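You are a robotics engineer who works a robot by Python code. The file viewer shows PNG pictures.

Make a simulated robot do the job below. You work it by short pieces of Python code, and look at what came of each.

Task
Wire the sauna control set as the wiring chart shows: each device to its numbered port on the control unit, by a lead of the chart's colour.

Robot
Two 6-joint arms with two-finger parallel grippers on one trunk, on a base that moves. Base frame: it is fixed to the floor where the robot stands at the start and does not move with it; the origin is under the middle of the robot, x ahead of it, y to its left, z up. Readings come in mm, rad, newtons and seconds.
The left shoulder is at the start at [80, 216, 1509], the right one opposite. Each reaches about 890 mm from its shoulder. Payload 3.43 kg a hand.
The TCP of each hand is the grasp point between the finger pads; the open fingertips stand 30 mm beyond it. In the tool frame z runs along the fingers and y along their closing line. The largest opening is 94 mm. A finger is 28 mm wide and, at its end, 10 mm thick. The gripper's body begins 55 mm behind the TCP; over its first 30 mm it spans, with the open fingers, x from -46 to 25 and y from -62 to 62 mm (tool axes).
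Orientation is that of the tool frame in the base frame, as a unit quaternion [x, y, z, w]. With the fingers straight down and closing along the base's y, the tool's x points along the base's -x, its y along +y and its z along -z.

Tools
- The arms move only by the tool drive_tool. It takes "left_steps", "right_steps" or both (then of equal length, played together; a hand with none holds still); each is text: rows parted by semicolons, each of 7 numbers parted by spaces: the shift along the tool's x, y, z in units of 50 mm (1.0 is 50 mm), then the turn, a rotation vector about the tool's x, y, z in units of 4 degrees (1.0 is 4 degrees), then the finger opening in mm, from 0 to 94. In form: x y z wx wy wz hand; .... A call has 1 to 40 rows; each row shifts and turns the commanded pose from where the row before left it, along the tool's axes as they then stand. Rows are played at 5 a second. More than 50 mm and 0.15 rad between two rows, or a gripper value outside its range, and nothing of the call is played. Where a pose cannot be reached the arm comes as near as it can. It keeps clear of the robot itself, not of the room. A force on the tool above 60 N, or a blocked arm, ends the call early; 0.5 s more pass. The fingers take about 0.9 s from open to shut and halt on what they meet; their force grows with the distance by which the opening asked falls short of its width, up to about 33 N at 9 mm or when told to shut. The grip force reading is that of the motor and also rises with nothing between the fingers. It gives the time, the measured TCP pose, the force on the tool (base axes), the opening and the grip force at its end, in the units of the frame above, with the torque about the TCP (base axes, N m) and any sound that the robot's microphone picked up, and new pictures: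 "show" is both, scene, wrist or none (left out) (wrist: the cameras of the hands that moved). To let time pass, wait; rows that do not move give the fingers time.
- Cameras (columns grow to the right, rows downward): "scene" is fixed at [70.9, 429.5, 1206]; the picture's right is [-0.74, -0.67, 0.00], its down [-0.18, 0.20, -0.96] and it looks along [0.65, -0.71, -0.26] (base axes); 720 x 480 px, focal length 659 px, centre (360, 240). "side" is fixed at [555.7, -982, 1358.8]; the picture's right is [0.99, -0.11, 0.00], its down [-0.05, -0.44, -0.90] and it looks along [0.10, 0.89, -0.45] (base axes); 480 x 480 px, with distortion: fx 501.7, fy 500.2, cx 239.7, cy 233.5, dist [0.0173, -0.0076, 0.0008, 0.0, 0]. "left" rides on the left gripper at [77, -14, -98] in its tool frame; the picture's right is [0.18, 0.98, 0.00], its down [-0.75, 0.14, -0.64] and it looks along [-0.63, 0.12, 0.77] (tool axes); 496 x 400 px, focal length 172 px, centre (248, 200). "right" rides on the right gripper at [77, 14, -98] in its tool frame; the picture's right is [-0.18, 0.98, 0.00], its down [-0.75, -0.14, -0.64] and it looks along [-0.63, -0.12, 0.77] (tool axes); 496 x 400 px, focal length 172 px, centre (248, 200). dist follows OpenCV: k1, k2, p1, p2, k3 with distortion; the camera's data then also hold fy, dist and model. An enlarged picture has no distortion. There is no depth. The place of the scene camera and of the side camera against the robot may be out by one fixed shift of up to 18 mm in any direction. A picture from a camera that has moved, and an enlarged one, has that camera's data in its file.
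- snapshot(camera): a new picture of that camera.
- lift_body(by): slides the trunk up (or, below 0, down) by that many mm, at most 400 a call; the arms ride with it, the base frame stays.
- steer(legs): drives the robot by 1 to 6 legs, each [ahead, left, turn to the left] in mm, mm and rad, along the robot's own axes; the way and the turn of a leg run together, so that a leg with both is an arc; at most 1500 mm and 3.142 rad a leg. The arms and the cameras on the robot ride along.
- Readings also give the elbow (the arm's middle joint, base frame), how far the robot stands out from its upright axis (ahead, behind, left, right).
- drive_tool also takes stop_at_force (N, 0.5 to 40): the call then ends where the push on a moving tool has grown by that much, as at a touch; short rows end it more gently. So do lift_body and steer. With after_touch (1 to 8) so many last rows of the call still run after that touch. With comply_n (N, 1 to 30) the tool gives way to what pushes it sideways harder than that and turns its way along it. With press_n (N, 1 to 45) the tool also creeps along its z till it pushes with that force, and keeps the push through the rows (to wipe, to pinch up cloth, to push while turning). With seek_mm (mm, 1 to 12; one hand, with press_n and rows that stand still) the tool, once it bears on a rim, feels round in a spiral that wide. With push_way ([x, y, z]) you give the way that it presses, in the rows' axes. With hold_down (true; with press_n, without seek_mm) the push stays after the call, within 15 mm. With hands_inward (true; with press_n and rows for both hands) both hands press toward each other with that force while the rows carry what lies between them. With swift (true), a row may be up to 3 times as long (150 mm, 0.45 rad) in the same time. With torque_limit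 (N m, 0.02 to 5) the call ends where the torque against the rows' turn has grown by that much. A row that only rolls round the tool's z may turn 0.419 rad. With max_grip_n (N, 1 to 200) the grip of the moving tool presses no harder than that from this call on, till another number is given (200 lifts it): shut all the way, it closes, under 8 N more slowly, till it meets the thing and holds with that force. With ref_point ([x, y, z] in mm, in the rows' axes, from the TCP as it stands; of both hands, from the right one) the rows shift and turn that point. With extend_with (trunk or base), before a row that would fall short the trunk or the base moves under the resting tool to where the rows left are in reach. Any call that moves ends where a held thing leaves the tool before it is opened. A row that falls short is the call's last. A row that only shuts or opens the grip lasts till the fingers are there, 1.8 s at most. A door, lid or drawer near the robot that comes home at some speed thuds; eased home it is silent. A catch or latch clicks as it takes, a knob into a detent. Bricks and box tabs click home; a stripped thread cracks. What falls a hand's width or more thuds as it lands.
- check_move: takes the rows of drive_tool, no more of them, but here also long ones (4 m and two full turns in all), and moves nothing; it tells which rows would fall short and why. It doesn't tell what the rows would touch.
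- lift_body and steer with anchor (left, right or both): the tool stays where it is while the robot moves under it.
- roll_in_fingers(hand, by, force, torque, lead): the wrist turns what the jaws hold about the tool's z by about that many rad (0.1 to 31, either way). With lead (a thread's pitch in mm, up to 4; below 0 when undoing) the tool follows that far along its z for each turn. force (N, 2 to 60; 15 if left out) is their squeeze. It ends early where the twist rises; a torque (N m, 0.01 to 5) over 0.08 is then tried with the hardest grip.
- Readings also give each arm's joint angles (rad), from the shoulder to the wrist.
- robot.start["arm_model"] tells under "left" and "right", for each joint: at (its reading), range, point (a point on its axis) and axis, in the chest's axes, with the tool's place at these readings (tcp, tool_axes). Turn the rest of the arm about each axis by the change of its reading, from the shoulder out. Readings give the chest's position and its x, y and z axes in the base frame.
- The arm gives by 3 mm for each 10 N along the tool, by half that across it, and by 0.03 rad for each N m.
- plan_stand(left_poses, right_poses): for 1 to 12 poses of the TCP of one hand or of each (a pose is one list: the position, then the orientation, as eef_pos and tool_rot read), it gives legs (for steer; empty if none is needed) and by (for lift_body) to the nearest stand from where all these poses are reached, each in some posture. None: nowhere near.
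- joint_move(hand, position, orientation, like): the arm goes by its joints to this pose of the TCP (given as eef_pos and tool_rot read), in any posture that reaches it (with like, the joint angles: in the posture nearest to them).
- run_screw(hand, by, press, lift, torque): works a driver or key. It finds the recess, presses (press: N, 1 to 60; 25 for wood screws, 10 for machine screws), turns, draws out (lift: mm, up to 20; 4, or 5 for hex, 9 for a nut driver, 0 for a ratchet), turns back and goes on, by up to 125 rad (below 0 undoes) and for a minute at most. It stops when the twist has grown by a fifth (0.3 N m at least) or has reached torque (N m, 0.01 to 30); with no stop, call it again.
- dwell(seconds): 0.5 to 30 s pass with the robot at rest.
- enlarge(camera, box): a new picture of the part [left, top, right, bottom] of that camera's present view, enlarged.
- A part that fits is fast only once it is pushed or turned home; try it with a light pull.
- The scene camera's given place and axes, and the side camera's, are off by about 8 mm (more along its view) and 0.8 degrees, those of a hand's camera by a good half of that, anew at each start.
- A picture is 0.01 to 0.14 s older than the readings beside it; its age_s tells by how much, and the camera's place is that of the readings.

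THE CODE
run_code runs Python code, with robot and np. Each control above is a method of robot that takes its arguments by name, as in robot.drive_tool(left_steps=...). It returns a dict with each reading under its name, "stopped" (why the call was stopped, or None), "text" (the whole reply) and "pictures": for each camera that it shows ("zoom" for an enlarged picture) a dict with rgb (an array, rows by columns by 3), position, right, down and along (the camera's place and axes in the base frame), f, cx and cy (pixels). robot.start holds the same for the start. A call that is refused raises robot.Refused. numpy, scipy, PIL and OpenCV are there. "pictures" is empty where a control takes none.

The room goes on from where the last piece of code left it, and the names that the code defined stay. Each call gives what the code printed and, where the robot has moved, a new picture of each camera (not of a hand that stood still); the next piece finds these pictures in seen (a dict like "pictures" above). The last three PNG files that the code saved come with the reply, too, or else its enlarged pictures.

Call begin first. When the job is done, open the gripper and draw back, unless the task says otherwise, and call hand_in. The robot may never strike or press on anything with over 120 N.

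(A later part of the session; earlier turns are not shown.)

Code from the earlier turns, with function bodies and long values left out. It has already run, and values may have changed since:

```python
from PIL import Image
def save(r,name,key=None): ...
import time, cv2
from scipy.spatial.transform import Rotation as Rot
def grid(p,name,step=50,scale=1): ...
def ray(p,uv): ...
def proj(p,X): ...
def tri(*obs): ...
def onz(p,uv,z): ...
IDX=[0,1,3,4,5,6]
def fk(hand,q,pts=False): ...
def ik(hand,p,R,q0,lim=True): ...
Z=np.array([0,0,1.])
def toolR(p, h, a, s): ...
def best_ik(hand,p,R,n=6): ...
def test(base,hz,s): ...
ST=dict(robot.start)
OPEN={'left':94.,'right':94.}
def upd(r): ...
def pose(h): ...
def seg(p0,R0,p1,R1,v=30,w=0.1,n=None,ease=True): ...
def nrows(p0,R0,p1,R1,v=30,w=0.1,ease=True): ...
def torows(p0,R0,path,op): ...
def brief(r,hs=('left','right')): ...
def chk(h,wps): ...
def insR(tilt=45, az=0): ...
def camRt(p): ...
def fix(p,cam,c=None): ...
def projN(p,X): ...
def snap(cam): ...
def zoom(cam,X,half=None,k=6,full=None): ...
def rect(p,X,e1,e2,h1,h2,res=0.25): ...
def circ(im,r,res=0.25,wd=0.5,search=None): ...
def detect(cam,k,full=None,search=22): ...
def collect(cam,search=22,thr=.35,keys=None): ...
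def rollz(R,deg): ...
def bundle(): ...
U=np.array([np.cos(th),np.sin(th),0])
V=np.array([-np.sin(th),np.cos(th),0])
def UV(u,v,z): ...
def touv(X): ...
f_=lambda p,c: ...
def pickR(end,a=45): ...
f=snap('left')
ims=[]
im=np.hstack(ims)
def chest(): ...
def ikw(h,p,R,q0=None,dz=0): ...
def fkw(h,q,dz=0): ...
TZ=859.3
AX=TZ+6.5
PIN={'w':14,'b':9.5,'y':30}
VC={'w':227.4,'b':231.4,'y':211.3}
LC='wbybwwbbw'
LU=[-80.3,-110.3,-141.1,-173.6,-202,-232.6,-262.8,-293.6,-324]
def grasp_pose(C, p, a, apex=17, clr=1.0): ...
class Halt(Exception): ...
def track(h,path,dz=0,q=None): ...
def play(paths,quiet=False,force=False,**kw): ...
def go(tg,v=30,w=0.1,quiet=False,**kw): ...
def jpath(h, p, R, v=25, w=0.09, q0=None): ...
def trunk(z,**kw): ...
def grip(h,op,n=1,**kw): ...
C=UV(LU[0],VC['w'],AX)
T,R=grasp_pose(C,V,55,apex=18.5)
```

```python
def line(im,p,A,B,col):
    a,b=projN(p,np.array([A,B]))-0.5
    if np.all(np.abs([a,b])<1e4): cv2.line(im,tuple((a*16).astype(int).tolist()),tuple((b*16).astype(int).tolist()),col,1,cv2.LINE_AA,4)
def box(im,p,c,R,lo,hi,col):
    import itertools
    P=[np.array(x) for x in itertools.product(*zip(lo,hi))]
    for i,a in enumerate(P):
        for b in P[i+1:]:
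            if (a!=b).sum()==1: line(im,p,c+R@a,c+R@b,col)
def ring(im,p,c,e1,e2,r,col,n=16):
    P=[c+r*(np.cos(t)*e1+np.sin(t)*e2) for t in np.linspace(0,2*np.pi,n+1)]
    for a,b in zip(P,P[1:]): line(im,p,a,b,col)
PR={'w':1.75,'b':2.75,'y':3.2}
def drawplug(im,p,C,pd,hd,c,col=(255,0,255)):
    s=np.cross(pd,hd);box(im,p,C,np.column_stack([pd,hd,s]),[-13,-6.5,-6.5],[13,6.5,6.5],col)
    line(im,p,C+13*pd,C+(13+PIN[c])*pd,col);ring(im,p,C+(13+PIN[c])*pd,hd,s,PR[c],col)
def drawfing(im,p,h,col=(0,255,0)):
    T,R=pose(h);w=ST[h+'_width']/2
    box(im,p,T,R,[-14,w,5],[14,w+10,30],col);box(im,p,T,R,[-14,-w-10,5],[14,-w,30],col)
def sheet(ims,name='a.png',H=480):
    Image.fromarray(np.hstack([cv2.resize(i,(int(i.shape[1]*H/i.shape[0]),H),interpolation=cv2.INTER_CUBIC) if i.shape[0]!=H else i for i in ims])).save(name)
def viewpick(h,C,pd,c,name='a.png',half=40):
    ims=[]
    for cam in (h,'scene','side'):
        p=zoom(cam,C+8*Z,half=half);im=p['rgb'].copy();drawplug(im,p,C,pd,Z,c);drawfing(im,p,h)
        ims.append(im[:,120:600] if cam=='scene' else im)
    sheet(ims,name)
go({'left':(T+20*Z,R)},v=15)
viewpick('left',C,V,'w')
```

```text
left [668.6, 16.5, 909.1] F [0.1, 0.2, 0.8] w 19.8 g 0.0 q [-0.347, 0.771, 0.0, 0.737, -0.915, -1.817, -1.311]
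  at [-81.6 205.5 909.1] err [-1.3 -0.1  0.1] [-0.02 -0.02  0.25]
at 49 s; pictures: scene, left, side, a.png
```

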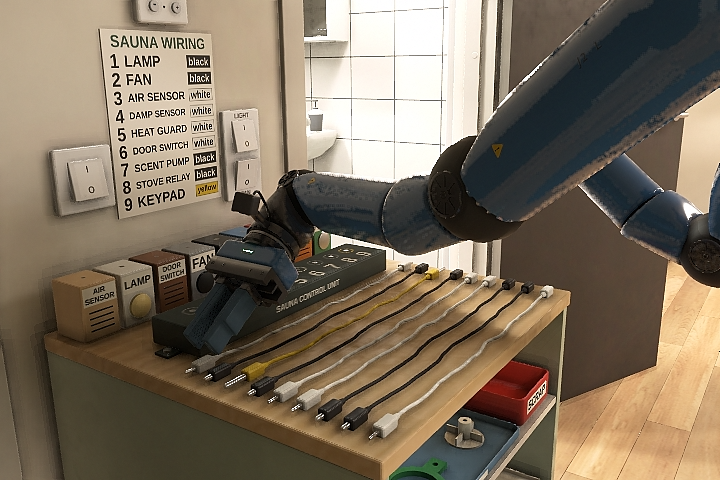

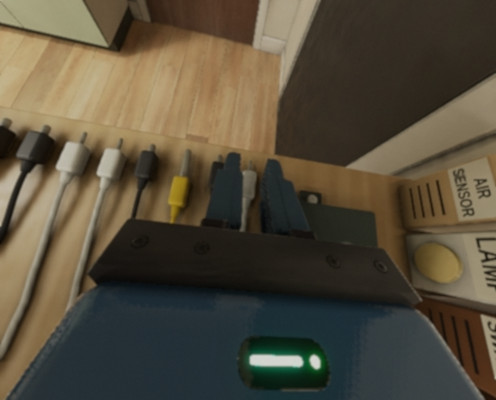

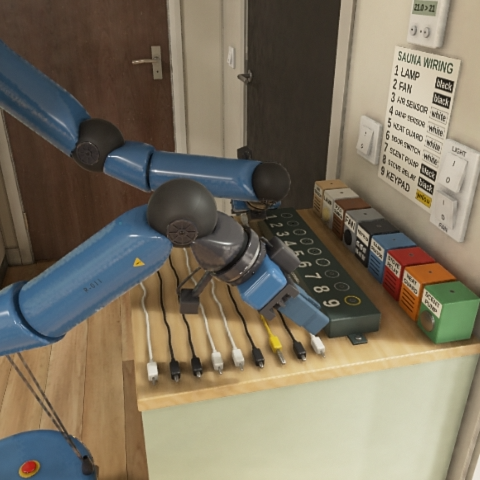

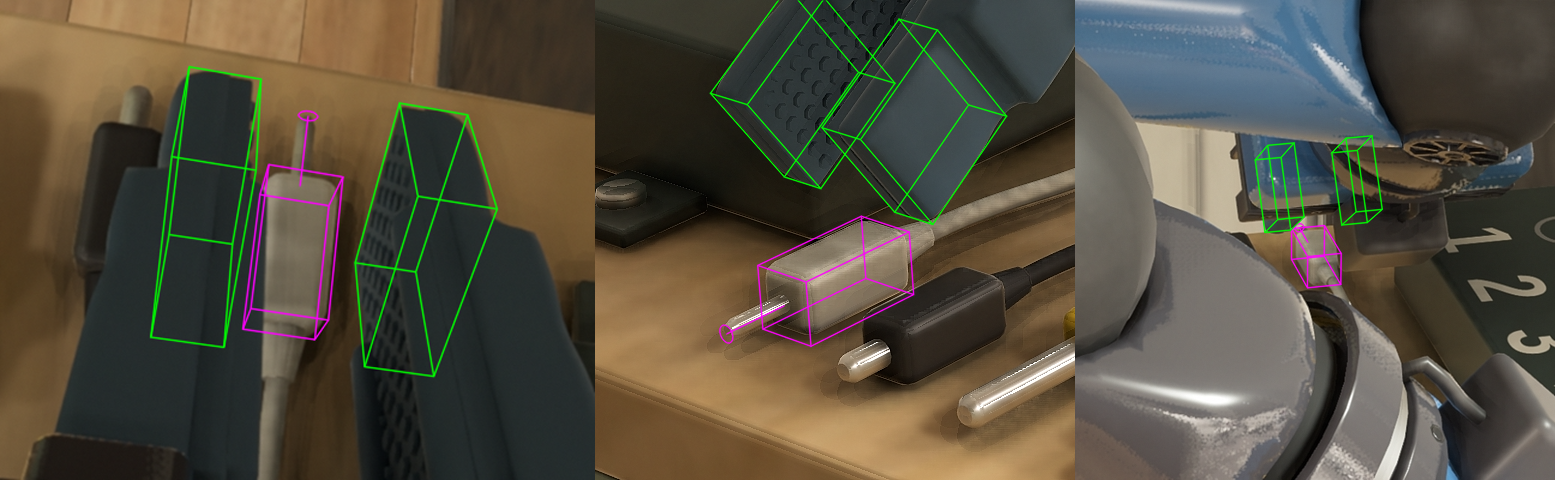

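```python
TZ=859.8;AX=TZ+6.5
C=UV(LU[0],VC['w'],AX);T,R=grasp_pose(C,V,55,apex=18.5,clr=0.6)
r=go({'left':(T+8*Z,R)},v=8)
r=go({'left':(T,R)},v=3,stop_at_force=5)
print(r['text'])
viewpick('left',C,V,'w')
```

```text
left [669.6, 15.0, 896.7] F [0.0, 0.4, -0.7] w 19.8 g 0.1 q [-0.349, 0.791, 0.0, 0.663, -0.906, -1.778, -1.271]
  at [-80.8 203.8 896.7] err [-0.3 -1.6 -0.4] [-0.12 -0.06 -0.23]
left [668.9, 18.0, 889.6] F [-1.8, -2.1, 0.6] w 19.5 g 0.0 q [-0.346, 0.81, 0.0, 0.597, -0.899, -1.754, -1.234]
  at [-81.1 206.9 889.6] err [-1.   1.4  0.5] [ 0.02 -0.05  0.13]
clock: 50.9
left_eef_pos: [668.9, 18.0, 889.6]
left_tool_rot: [0.583, 0.669, 0.304, -0.348]
left_wrist_force: [-1.8, -2.1, 0.6]
left_wrist_torque: [-0.03, -0.08, -0.15]
left_width: 19.5
left_gripper_force: 0.0
left_joint angles: [-0.346, 0.81, 0.0, 0.597, -0.899, -1.754, -1.234]
left_elbow: [392.4, -83.3, 1093.5]
right_eef_pos: [683.8, -478.2, 983.3]
right_tool_rot: [-0.061, 0.923, 0.025, 0.38]
right_wrist_force: [0.0, 0.2, -0.1]
right_wrist_torque: [-0.03, -0.03, 0.0]
right_width: 19.4
right_gripper_force: 0.1
right_joint angles: [0.255, 0.173, 0.0, 2.044, 0.176, -1.454, -0.201]
right_elbow: [265.7, -463.6, 967.5]
left joints allow a turn about the tool's z of: [1.745, -4.189]
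trunk travel left (down, up): [-650.0, 190.0]
robot x, y, heading: [61.1, -244.9, 0.135]
stands out: [689.0, 362.0, 348.0, 376.0]
chest position: [60.4, -248.8, 1318.3]
chest axes: [[0.9908, 0.1352, 0.0003], [-0.1352, 0.9908, 0.0004], [-0.0003, -0.0004, 1.0]]
at 51 s; pictures: scene, left, side, a.png
```

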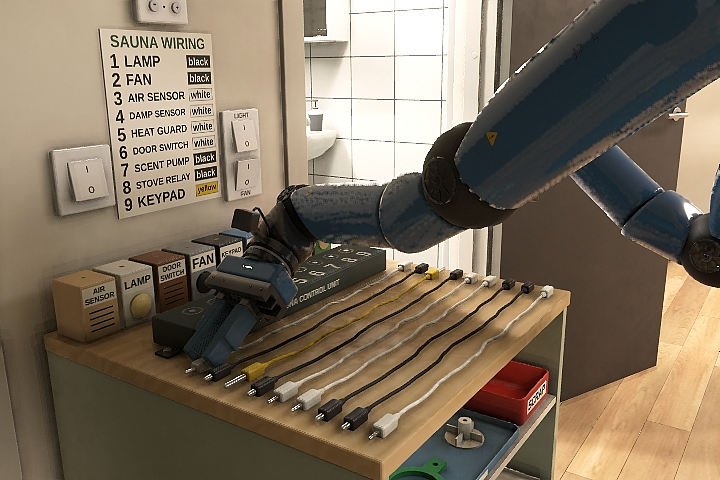

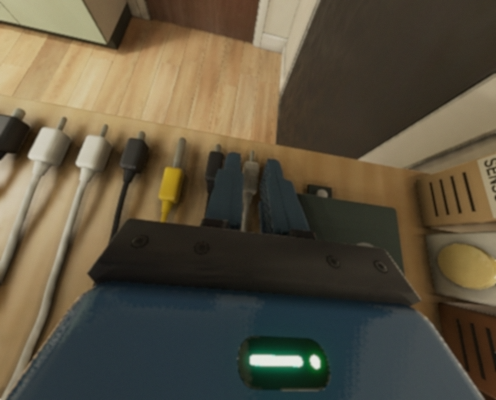

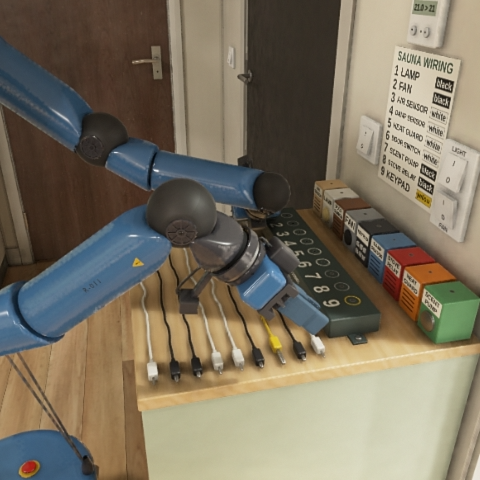

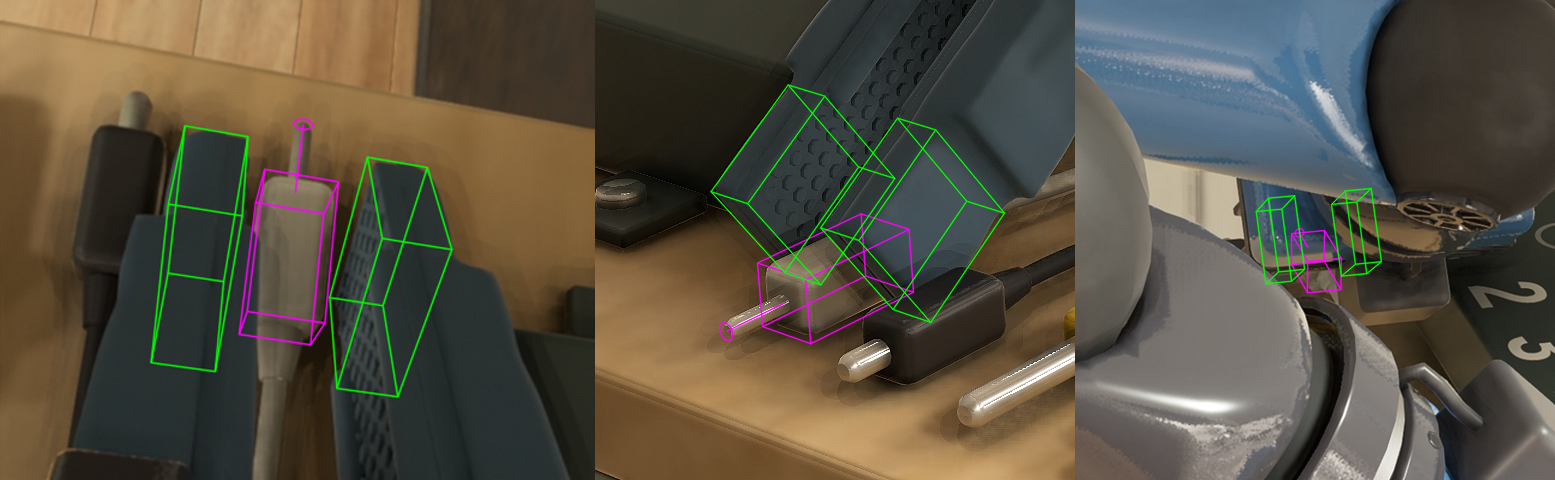

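```python
r=upd(robot.dwell(seconds=1));brief(r,('left',));print(ST['left_wrist_torque'])
Tm,Rm=pose('left')
ims=[]
for cam in ('scene','side'):
    p=zoom(cam,Tm+Rm@[-35,0,-75],half=60);im=p['rgb'].copy();box(im,p,Tm,Rm,[-46,-20,-105],[-25,20,-62],(0,255,0));box(im,p,Tm,Rm,[-22,-50,-68],[22,50,-55],(255,255,0))
    line(im,p,UV(-50,-200,895.2),UV(-50,200,895.2),(255,0,0));ims.append(im)
sheet(ims)
```

```text
left [668.9, 18.2, 889.3] F [-1.9, -1.4, 0.5] w 19.2 g 0.0 q [-0.346, 0.81, 0.0, 0.6, -0.899, -1.754, -1.234]
[-0.01, -0.05, -0.11]
at 52 s; pictures: scene, side, a.png
```

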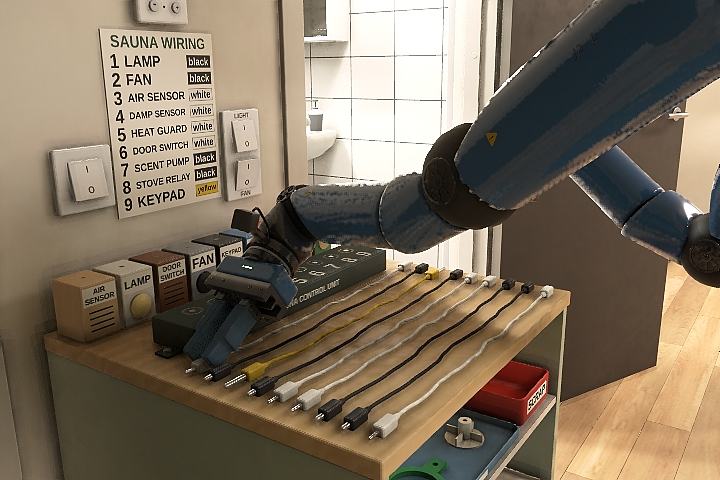

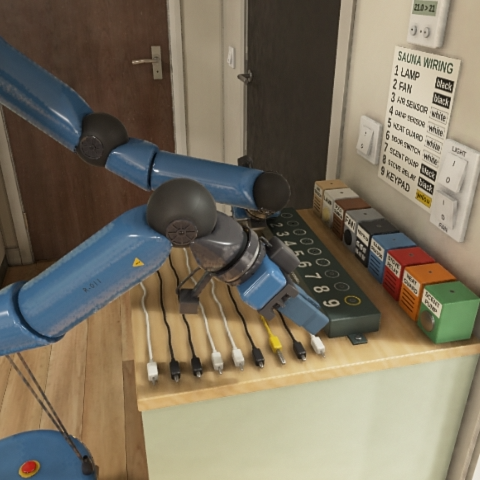

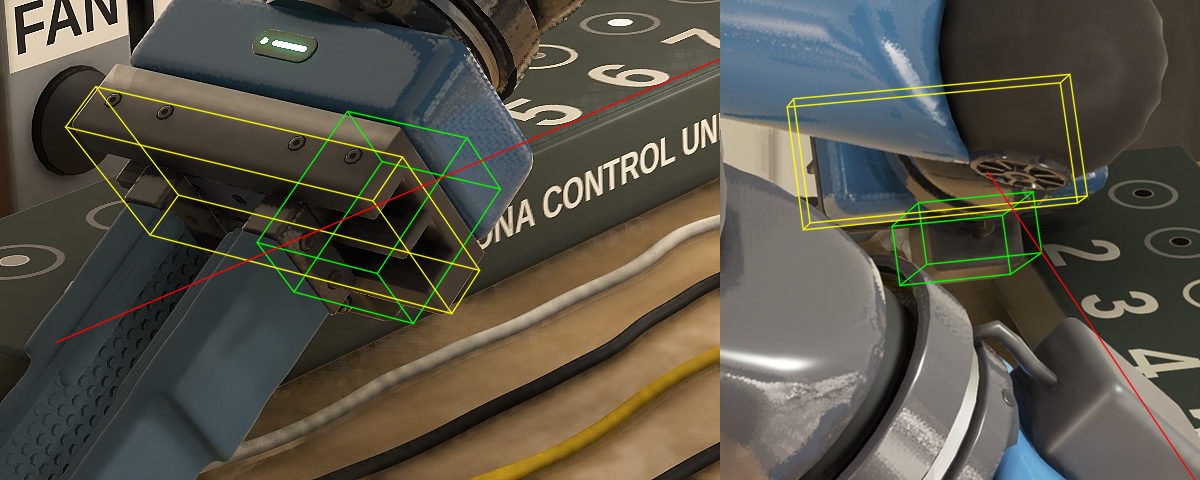

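```python
def meas(h): return np.array(ST[h+'_eef_pos'],float),Rot.from_quat(ST[h+'_tool_rot']).as_matrix()
EST={h:[*meas(h),0.4] for h in('left','right')}
def pose(h): return EST[h][0].copy(),EST[h][1].copy()
def reset(h): EST[h]=[*meas(h),0.4]
def blend(h,p,R,dist):
    var=EST[h][2]+(0.004*dist)**2+0.02;k=var/(var+0.4);pm,Rm=meas(h)
    if np.linalg.norm(pm-p)>3: k=1;var=0.4/1e-9
    EST[h]=[p+k*(pm-p),Rot.from_rotvec(max(k,.4)*Rot.from_matrix(Rm@R.T).as_rotvec()).as_matrix()@R,1/(1/var+1/0.4)]
def play(paths,quiet=False,force=False,**kw):
    n=max(len(p) for p in paths.values())
    paths={h:p+[p[-1]]*(n-len(p)) for h,p in paths.items()}
    for h,p in paths.items():
        q,m,e,j=track(h,p)
        if (m<0.015 or e>2 or j>.45) and not force: raise Halt('%s path margin %.2f err %.1f jump %.2f'%(h,m,e,j))
    rows={h:torows(*pose(h),paths[h],OPEN[h]) for h in paths}
    for i in range(0,n,40):
        r=upd(robot.drive_tool(**{h+'_steps':';'.join(rows[h][i:i+40]) for h in paths},**kw))
        bad=r['stopped'] or 'out of reach' in r['text']
        if bad: break
    for h in paths:
        p,R=pose(h)
        if bad: reset(h)
        else: blend(h,*paths[h][-1],np.linalg.norm(paths[h][-1][0]-p)+200*Rot.from_matrix(R.T@paths[h][-1][1]).magnitude())
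    if not quiet or bad:
        brief(r,tuple(paths))
        for h in paths:
            p,R=pose(h);print('  at',touv(p).round(1),'err',(p-paths[h][-1][0]).round(1),np.degrees(Rot.from_matrix(R@paths[h][-1][1].T).as_rotvec()).round(2))
    else: brief(r,())
    if bad and 'stop_at_force' not in kw: raise Halt(r['text'])
    return r
def trunk(z,**kw):
    by=z-ST['chest position'][2]
    if abs(by)>3:
        r=upd(robot.lift_body(by=float(by),**kw));brief(r,());reset('left');reset('right')
        if r['stopped']: raise Halt(r['text'])
    print('trunk',ST['chest position'][2],touv(pose('left')[0]).round(),touv(pose('right')[0]).round())
go({'left':(pose('left')[0]-1.2*U-1.2*V,None)})
grip('left',0)
grip('left',0,3)
C0=C-1.8*U
viewpick('left',C0,V,'w')
```

```text
left [669.6, 17.6, 888.0] F [-0.6, -0.6, -0.2] w 19.6 g 0.1 q [-0.347, 0.806, 0.0, 0.604, -0.899, -1.758, -1.234]
  at [-81.3 206.2 888.6] err [ 0.9  0.4 -0.7] [ 0.   -0.04  0.07]
left [669.4, 16.3, 889.9] F [0.0, 0.0, 1.0] w 12.0 g 33.0 q [-0.347, 0.808, 0.0, 0.602, -0.899, -1.759, -1.234]
left [669.4, 16.3, 889.9] F [0.0, -0.3, 1.0] w 12.0 g 33.5 q [-0.347, 0.806, 0.0, 0.602, -0.899, -1.759, -1.234]
at 54 s; pictures: scene, left, side, a.png
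```

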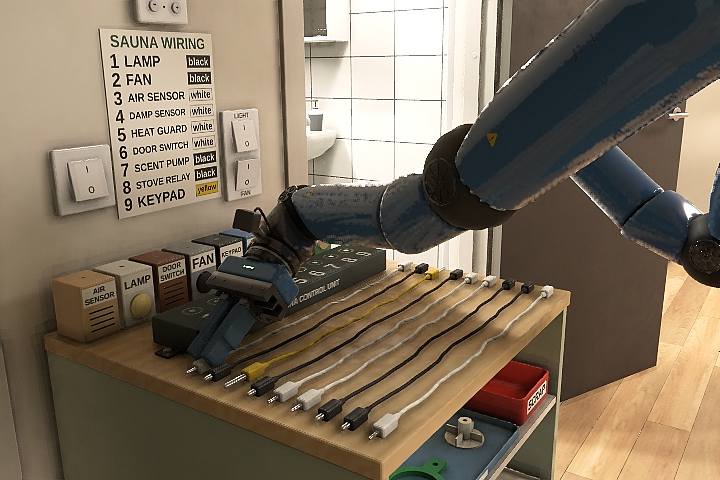

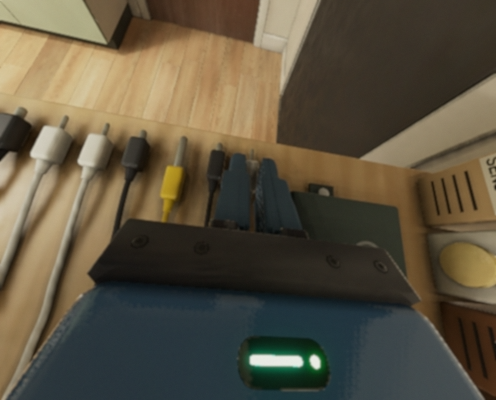

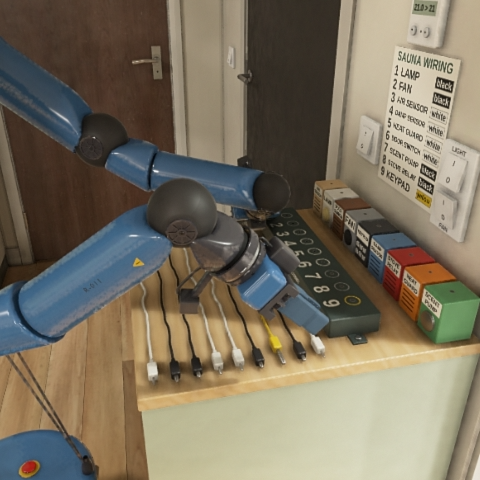

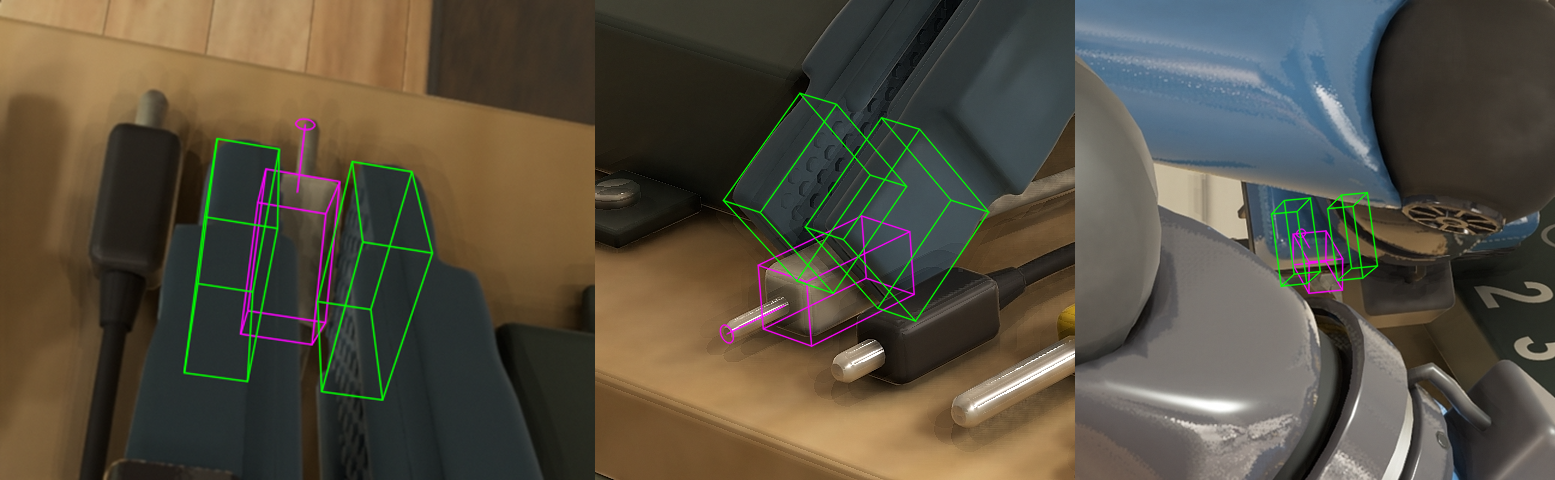

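```python
HOLD={}
def sethold(h,C,pd,c):
    T,R=pose(h);Ct=R.T@(C-T);Ct[1]=0;pt=R.T@pd;pt[1]=0;pt/=np.linalg.norm(pt)
    HOLD[h]=dict(C=Ct,p=pt,c=c);print('hold',Ct,np.degrees(np.arctan2(pt[2],pt[0])))
def tip_t(h): H=HOLD[h];return H['C']+H['p']*(13+PIN[H['c']])
def hdir(pt): x=np.cross([0,1,0],pt);return x/np.linalg.norm(x)*np.sign(x[0])
def tippose(h,X,az=0):
    pt=HOLD[h]['p'];ht=hdir(pt);hw=-(Rot.from_euler('z',az,degrees=True).as_matrix()@U)
    R=np.column_stack([-Z,hw,np.cross(-Z,hw)])@np.column_stack([pt,ht,np.cross(pt,ht)]).T
    return np.array(X)-R@tip_t(h),R
sethold('left',C0-0.3*V,V,'w')
go({'left':(pose('left')[0]+60*Z-8*V-3*U,None)},v=12)
Tt,Rt=tippose('left',UV(-110,150,960));P=jpath('left',Tt,Rt)
for p,R_ in P[::3]: print(touv(p+R_@tip_t('left')).round(),(R_@HOLD['left']['p']).round(2),touv(p+R_@[77,-14,-98]).round())
print(track('left',P))
```

```text
hold [-6.227  0.    29.969] 54.877721191532586
left [667.1, 8.3, 948.8] F [0.4, 0.4, 0.4] w 12.0 g 33.3 q [-0.361, 0.757, 0.0, 0.887, -0.946, -1.913, -1.419]
  at [-84.2 197.9 948.7] err [ 0.1 -0.3  0.1] [ 0.03 -0.01 -0.05]
[-84. 245. 924.] [-0.15  0.99 -0.02] [-101.  164. 1067.]
[-84. 242. 917.] [-0.2   0.98 -0.09] [-112.  169. 1062.]
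[-84. 238. 909.] [-0.26  0.95 -0.19] [-127.  175. 1055.]
[-84. 231. 902.] [-0.3   0.9  -0.33] [-145.  179. 1047.]
[-84. 221. 898.] [-0.33  0.81 -0.48] [-163.  180. 1037.]
[-84. 209. 899.] [-0.32  0.7  -0.64] [-182.  178. 1029.]
[-86. 196. 905.] [-0.29  0.56 -0.78] [-198.  172. 1024.]
[-90. 183. 916.] [-0.22  0.4  -0.89] [-214.  163. 1024.]
[-96. 171. 930.] [-0.15  0.26 -0.96] [-228.  153. 1028.]
[-102.  160.  944.] [-0.07  0.13 -0.99] [-239.  145. 1034.]
[-108.  152.  957.] [-0.02  0.03 -1.  ] [-249.  138. 1042.]
(array([-0.229,  0.304,  0.   ,  2.026, -0.132, -1.728,  0.167]), np.float64(0.09764862026613397), np.float64(5.369239881924399e-13), np.float64(0.06363006332441667))
at 56 s; pictures: scene, left, side
```

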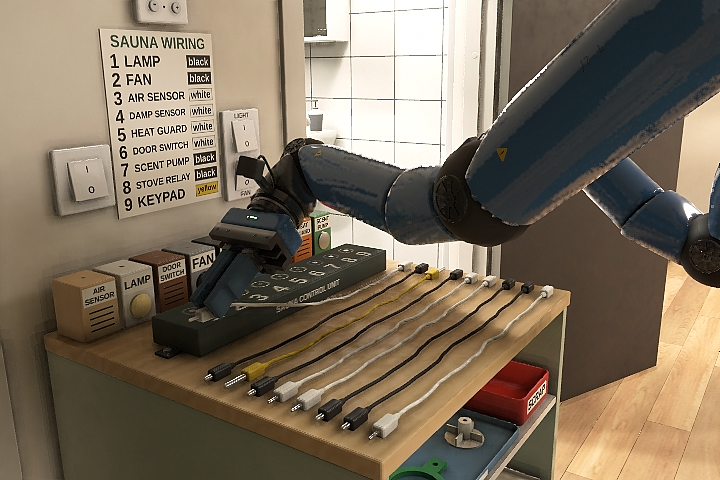

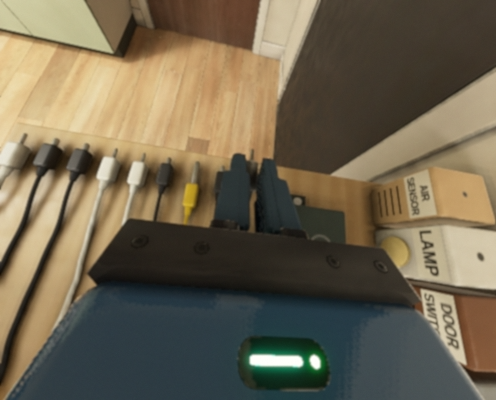

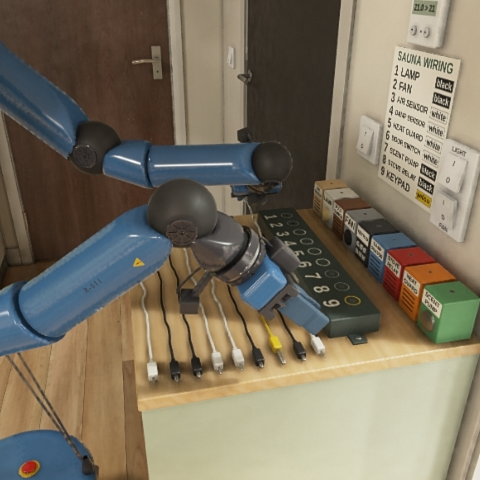

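```python
def big(cam,X,half,name):
    p=zoom(cam,X,half=half);Image.fromarray(p['rgb']).save(name);return p
Tt,Rt=tippose('left',UV(-85,150,930));P=jpath('left',Tt,Rt)
P=[(p+Z*15*np.sin(np.pi*(i+1)/len(P)),R_) for i,(p,R_) in enumerate(P)]
play({'left':P[:len(P)//2]})
big('scene',UV(-80,0,930),170,'a.png');big('side',UV(-80,-100,900),150,'b.png')
```

```text
left [672.1, -7.9, 942.5] F [-0.1, 0.1, 0.6] w 12.0 g 33.4 q [-0.291, 0.552, 0.0, 1.417, -0.543, -1.798, -0.648]
  at [-81.5 181.2 942.2] err [ 0.5 -0.8  0.9] [ 0.13  0.11 -0.06]
at 59 s; pictures: scene, left, side, a.png, b.png
```

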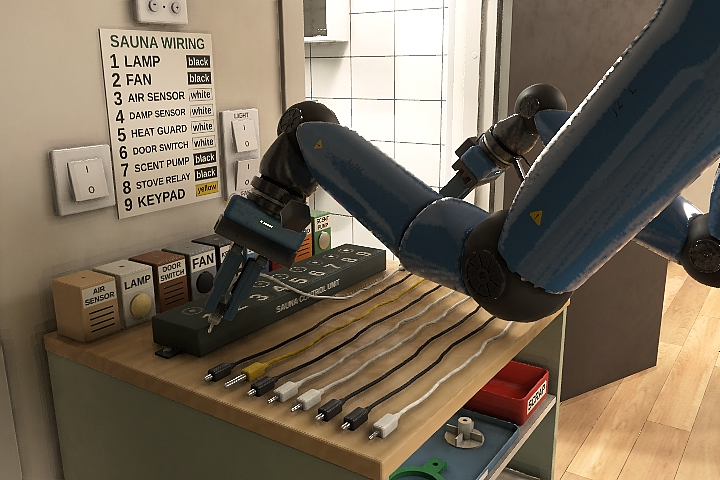

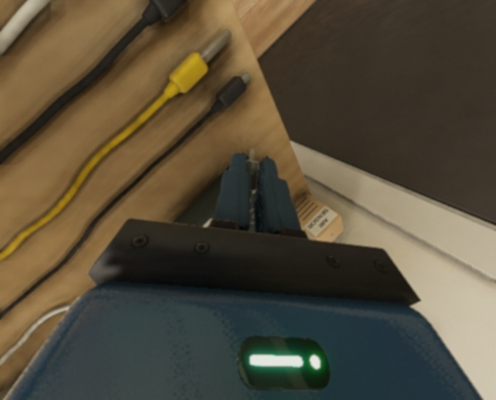

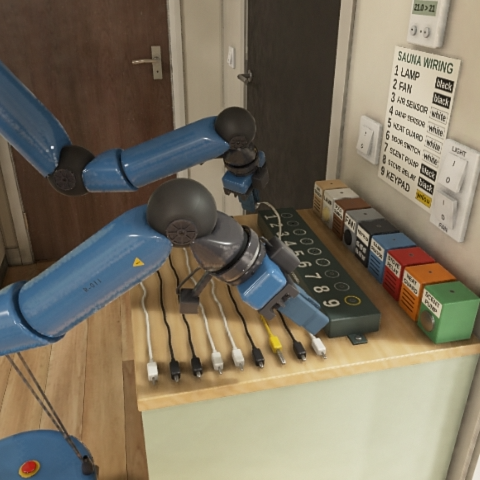

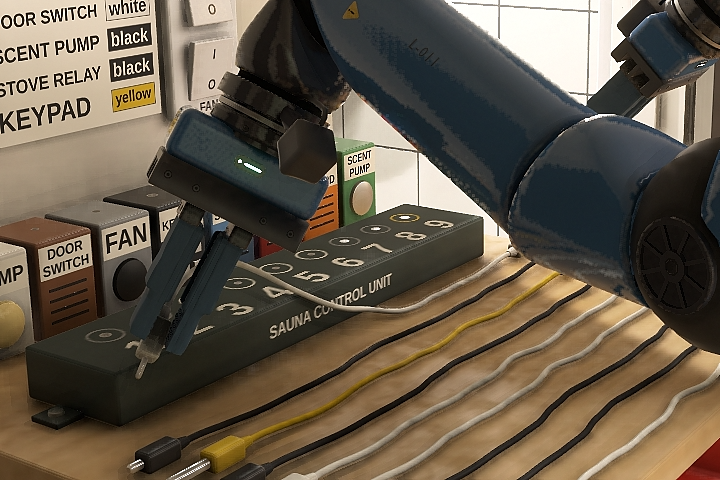

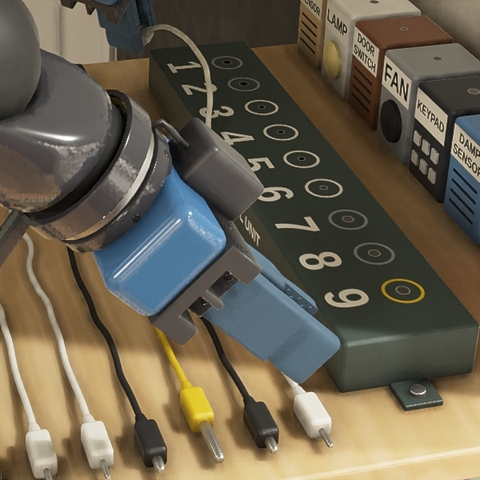

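```python
Tt,Rt=tippose('left',UV(-85,170,930));P=jpath('left',Tt,Rt)
print(touv(fkw('left',track('left',P)[0])[2][2]))
play({'left':P})
print(touv(ST['left_elbow']))
big('scene',UV(-80,0,930),170,'a.png');big('side',UV(-80,-100,900),150,'b.png')
```

```text
[-497.394  216.228  984.113]
left [648.4, -22.7, 976.5] F [0.2, 0.1, 0.8] w 12.0 g 32.6 q [-0.168, 0.304, 0.0, 1.909, -0.093, -1.607, 0.131]
  at [-106.9  169.5  976.8] err [ 0.5 -0.5 -1.1] [-0.02 -0.09 -0.01]
[-496.857  215.489  985.9  ]
at 63 s; pictures: scene, left, side, a.png, b.png
```

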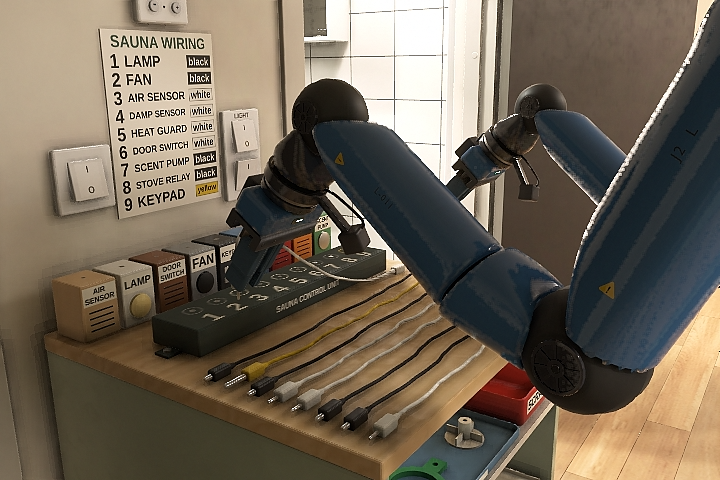

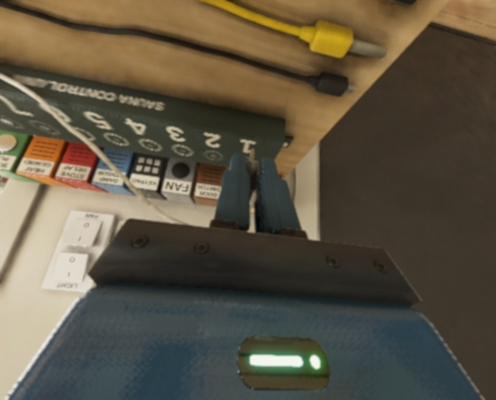

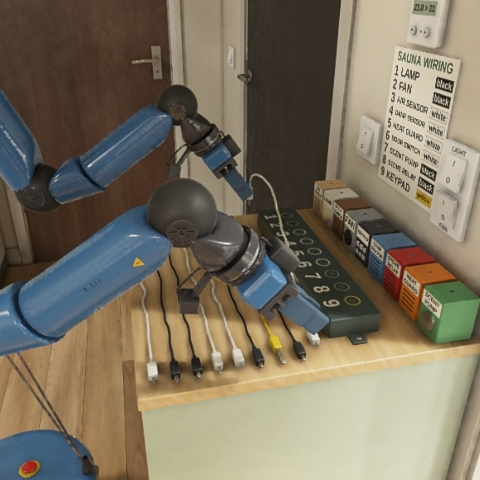

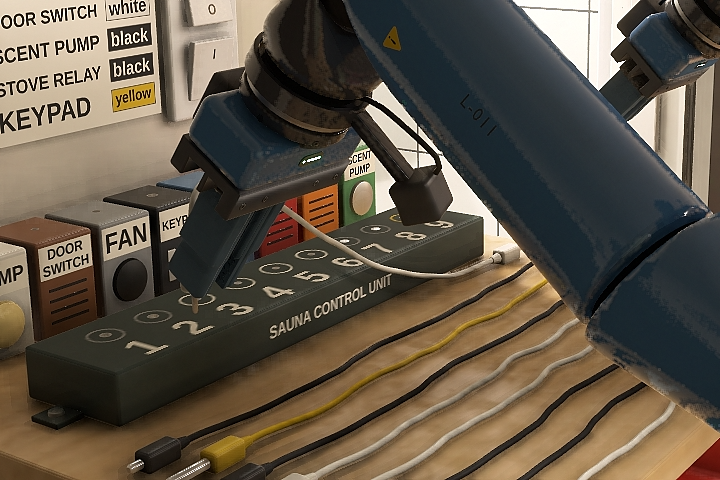

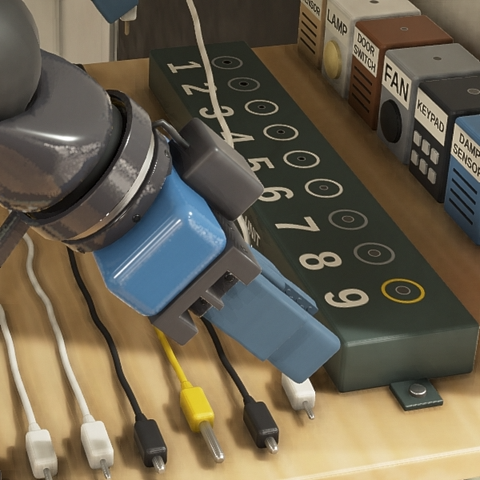

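```python
from scipy.ndimage import map_coordinates
from scipy.optimize import minimize
import itertools
def edgefield(p,sig):
    g=cv2.GaussianBlur(np.log(p['rgb'].astype(np.float32)+15),(0,0),sig)
    gx=cv2.Sobel(g,cv2.CV_32F,1,0)*sig/8;gy=cv2.Sobel(g,cv2.CV_32F,0,1)*sig/8
    z=((gx+1j*gy)**2).sum(-1);m=np.abs(z);z=z/(m+1e-9)*np.sqrt(m)/(np.sqrt(m)+0.08)
    return z.real.astype(np.float32),z.imag.astype(np.float32)
CORN=np.array(list(itertools.product([-11,11],[-4.5,4.5],[-4.5,4.5])))
def outline(p,C,pd,hd,c,body=True):
    B=np.column_stack([pd,hd,np.cross(pd,hd)]);sc=p['f']/((C-p['position'])@p['along'])
    o=projN(p,C);e1=projN(p,C+np.cross(pd,C-p['position'])/np.linalg.norm(np.cross(pd,C-p['position'])))-o;sc=np.linalg.norm(e1)
    hull=cv2.convexHull(projN(p,C+CORN@B.T).astype(np.float32))[:,0];P=[];N=[];W=[]
    if body:
      for a,b in zip(hull,np.roll(hull,-1,0)):
        L=np.linalg.norm(b-a)
        if L<1e-3: continue
        n=np.array([(b-a)[1],-(b-a)[0]])/L
        if n@(a-hull.mean(0))<0: n=-n
        s=np.linspace(.05,.95,8)[:,None];P.append(a+(b-a)*s+n*2*sc);N.append(np.tile(n,(8,1)));W.append(np.full(8,L/sc/8))
    segs=[(14,13+PIN[c]-1.5,PR[c],PR[c],1.5)]+([(-14,-22,3.9,2.9,1)] if body else [])
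    for s0,s1,r0,r1,wt in segs:
        s=np.linspace(0,1,10);A=projN(p,C+np.outer(s0+(s1-s0)*s,pd));d=A[-1]-A[0];L=np.linalg.norm(d);d/=L;n=np.array([-d[1],d[0]])
        vis=np.array([cv2.pointPolygonTest(hull,tuple(map(float,x)),True)<-2*sc for x in A])
        for sg in(1,-1): P.append(A+sg*np.outer((r0+(r1-r0)*s)*sc,n));N.append(np.tile(n,(10,1)));W.append(vis*wt*L/sc/10)
        if s0>0:
            vd=C-p['position'];cs=abs(vd@pd)/np.linalg.norm(vd)
            t=projN(p,C+pd*(13+PIN[c]))+d*sc*PR[c]*.6*cs;P.append(t+np.outer([-.3,0,.3],n)*PR[c]*sc);N.append(np.tile(d,(3,1)));W.append(np.full(3,1.5))
    return np.vstack(P),np.vstack(N),np.concatenate(W)
def escore(E,P,N,W):
    z=(N[:,0]+1j*N[:,1])**2;xy=[P[:,1]-.5,P[:,0]-.5]
    return (W*(map_coordinates(E[0],xy,order=1)*z.real+map_coordinates(E[1],xy,order=1)*z.imag)).sum()
def fitplug(ps,fn,c,grids,body=True):
    def mk(mm): return [edgefield(p,max(1,mm*p['f']/np.linalg.norm(fn(np.zeros(len(grids)))[0]-p['position']))) for p in ps]
    def sc(x,Es): C,pd,hd=fn(x);return -sum(escore(E,*outline(p,C,pd,hd,c,body)) for p,E in zip(ps,Es))
    Es=mk(0.8);G=np.array(list(itertools.product(*grids)),float);S=np.array([sc(x,Es) for x in G]);Ef=mk(0.25);best=None
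    for x in G[np.argsort(S)[:3]]:
        for E_,st in((Es,.8),(Ef,.4)):
            s=minimize(sc,x,args=(E_,),method='Nelder-Mead',options=dict(initial_simplex=np.vstack([x,x+st*np.eye(len(x))]),xatol=.03,fatol=.02));x=s.x
        if best is None or s.fun<best.fun: best=s
    return best.x,-best.fun
def showfit(ps,C,pd,hd,c,extra=None):
    ims=[]
    for p in ps:
        im=p['rgb'].copy();P,N,W=outline(p,C,pd,hd,c)
        for x in P[W>0]: cv2.circle(im,(int((x[0]-.5)*16),int((x[1]-.5)*16)),20,(255,0,255),-1,cv2.LINE_AA,4)
        if extra: extra(im,p)
        o=projN(p,C);H,Wd=im.shape[:2];l=int(np.clip(o[0]-H*.4,0,Wd-H*.8));ims.append(im[:,l:l+int(H*.8)])
    return ims
def locate(cams,C,pd,c,rad=6,yaw=10,name='a.png'):
    ps=[zoom(k,C,half=38) for k in cams];s=np.cross(Z,pd)
    def fn(x): return C+x[0]*pd+x[1]*s,Rot.from_euler('z',x[2]*3,degrees=True).as_matrix()@pd,Z
    x,S=fitplug(ps,fn,c,[np.arange(-rad,rad+.1,2),np.arange(-rad,rad+.1,1.5),np.arange(-yaw,yaw+.1,5)/3])
    C2,p2,_=fn(x);print('plug',touv(C2).round(1),'yaw %.1f score %.0f'%(np.degrees(np.arctan2(-p2@U*np.sign(p2@V),abs(p2@V))),S))
    sheet(showfit(ps,C2,p2,Z,c),name,400);return C2,p2
t0=time.time();CR,pR=locate(['side','scene'],UV(-84,-208,AX),-V,'w',rad=10,name='b.png');print(time.time()-t0)
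T,R=grasp_pose(CR,pR,55,apex=18.5,clr=0.6)
P=jpath('right',T+60*Z,R)
print(track('right',P))
for p,R_ in P[::4]: print(touv(p+R_@[0,0,30]).round(),touv(p+R_@[77,14,-98]).round(),touv(p+R_@[0,0,-205]).round())
```

```text
plug [ -94.7 -196.3  866.3] yaw 6.3 score 30
7.064042806625366
(array([-0.336,  0.604,  0.   ,  1.163, -0.987, -1.868, -1.605]), np.float64(0.13898050421561559), np.float64(1.7514843803942227e-11), np.float64(0.0528868949637511))
[-110. -286.  958.] [-254. -273.  997.] [-273. -284. 1128.]
[-104. -283.  938.] [-245. -276.  989.] [-250. -269. 1121.]
[ -97. -278.  916.] [-231. -277.  984.] [-222. -246. 1112.]
[ -93. -271.  897.] [-213. -273.  987.] [-191. -213. 1103.]
[ -91. -261.  888.] [-192. -261.  999.] [-163. -172. 1093.]
[ -91. -248.  889.] [-168. -238. 1017.] [-141. -127. 1084.]
[ -92. -232.  900.] [-146. -207. 1037.] [-126.  -82. 1076.]
[ -93. -216.  915.] [-129. -174. 1054.] [-119.  -42. 1071.]
[ -94. -202.  929.] [-117. -146. 1066.] [-116.  -13. 1067.]
at 63 s; pictures: b.png
```

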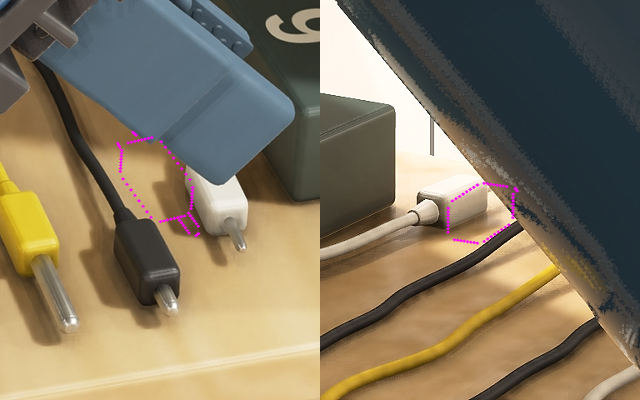

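```python
def swing(h,p,R,ref=(0,0,30),arc=0,**kw):
    P=jpath(h,p,R,**kw);pa,Ra=pose(h);a=pa+Ra@ref;b=p+R@ref;n=len(P);out=[]
    for i,(_,Ri) in enumerate(P):
        s=(i+1)/n;s=.5*s+.5*(.5-.5*np.cos(np.pi*s));out.append((a+(b-a)*s+arc*np.sin(np.pi*s)*Z-Ri@ref,Ri))
    return out
CR=UV(-83,-208,AX);T,R=grasp_pose(CR,-V,55,apex=18.5,clr=0.6)
P=swing('right',T+45*Z+15*V,R);print(track('right',P))
play({'right':P})
CR,pR=locate(['right','side'],CR,-V,'w',rad=8,name='b.png')
```

```text
(array([-0.324,  0.725,  0.   ,  0.899, -0.947, -1.867, -1.424]), np.float64(0.10228926197408272), np.float64(4.3755906747773046e-13), np.float64(0.05622262003637668))
right [719.0, -356.8, 934.4] F [0.8, -0.6, 0.6] w 19.4 g 0.1 q [-0.326, 0.724, 0.0, 0.906, -0.946, -1.869, -1.431]
  at [ -81.7 -171.2  934.4] err [ 1.3 -0.1  0.3] [0.11 0.06 0.13]
plug [ -78.3 -206.2  866.3] yaw -3.7 score 81
at 70 s; pictures: scene, right, side, b.png
```

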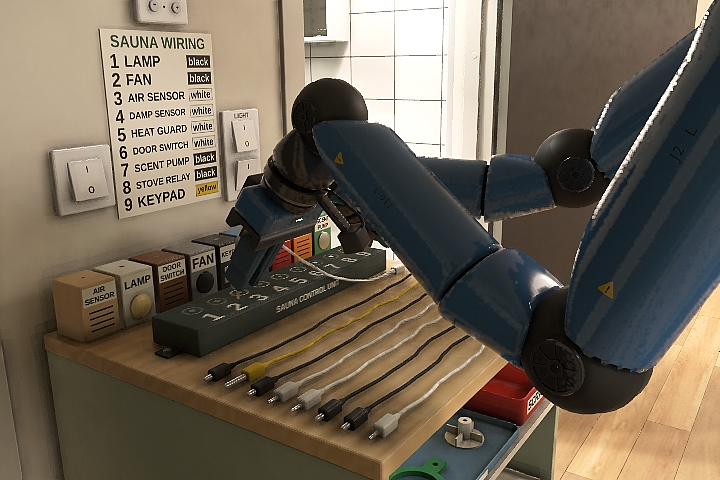

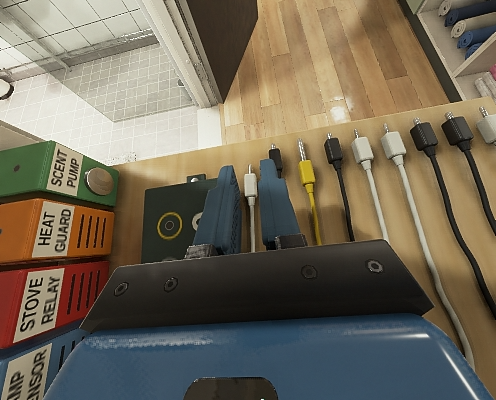

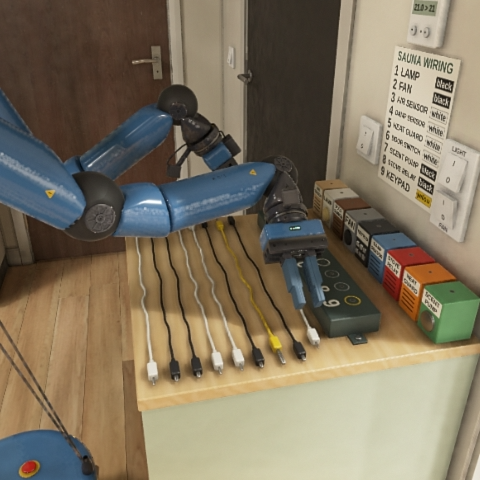

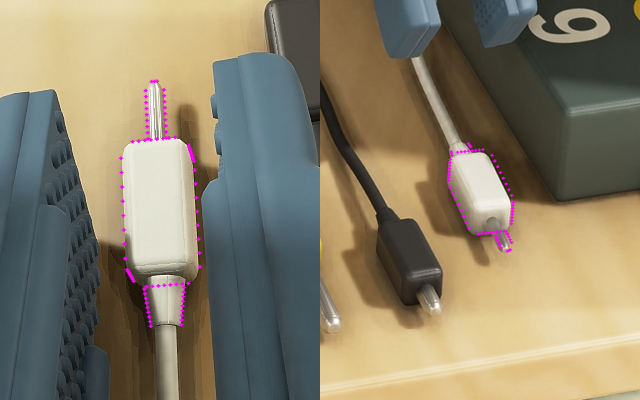

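```python
ims=[]
for i in (3,4):
    C_,p_=locate(['right','side'],UV(LU[i],-VC[LC[i]],AX),-V,LC[i],rad=2,yaw=5,name='c.png')
    ims+=showfit([zoom('right',C_,half=25),zoom('side',C_)],C_,p_,Z,LC[i])
sheet(ims,'c.png')
p=zoom('right',CR,half=35)
im=rect(p,CR,-U,V,15,35,res=0.1);Image.fromarray(im).save('b.png');print(touv(p['position']),touv(CR))
```

```text
plug [-172.3 -233.2  866.3] yaw -1.2 score 37
plug [-201.6 -228.   866.3] yaw -0.9 score 52
[ -95.928 -141.749 1045.226] [ -78.288 -206.175  866.3  ]
at 70 s; pictures: c.png, b.png
```

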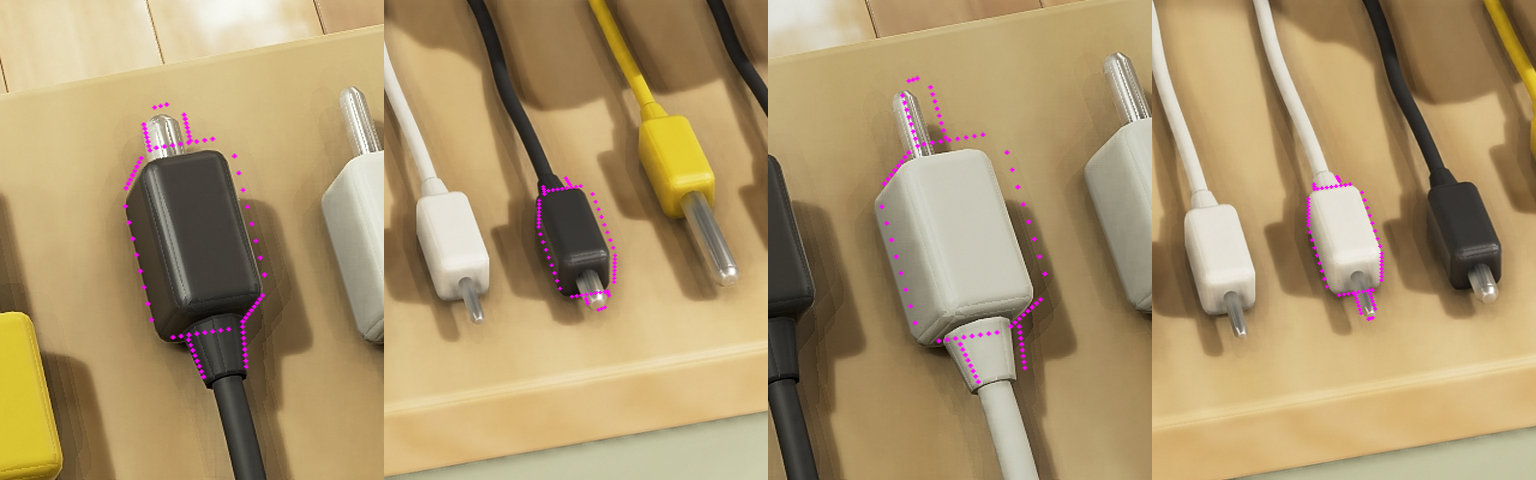

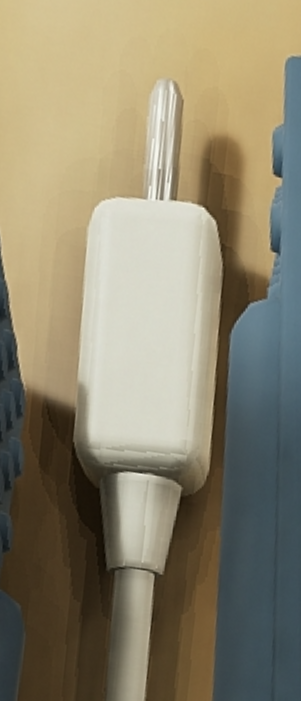

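```python
p=zoom('side',UV(-60,-200,880),half=60)
def gridim(p,X,h1,h2,res=.2,st=10):
    im=rect(p,X,-V,-U,h1,h2,res).copy();u0,v0,_=touv(X)
    for v in range(int(np.ceil((v0-h1)/st))*st,int(v0+h1)+1,st):
        x=int(round((v0-v+h1)/res));cv2.line(im,(x,0),(x,12),(255,0,0),1);im[::8,min(x,im.shape[1]-1)]=(255,0,0);cv2.putText(im,str(v),(x-15,24),0,.35,(255,0,0),1)
    for u in range(int(np.ceil((u0-h2)/st))*st,int(u0+h2)+1,st):
        y=int(round((u0-u+h2)/res));cv2.line(im,(0,y),(12,y),(255,0,0),1);im[min(y,im.shape[0]-1),::8]=(255,0,0);cv2.putText(im,str(u),(14,y+4),0,.35,(255,0,0),1)
    return im
sheet([gridim(p,UV(-70,-205,859),50,50),gridim(zoom('right',UV(-60,-200,895),half=50),UV(-50,-195,895),40,40,res=.16)],'a.png',500)
```

```text
at 70 s; pictures: a.png
```

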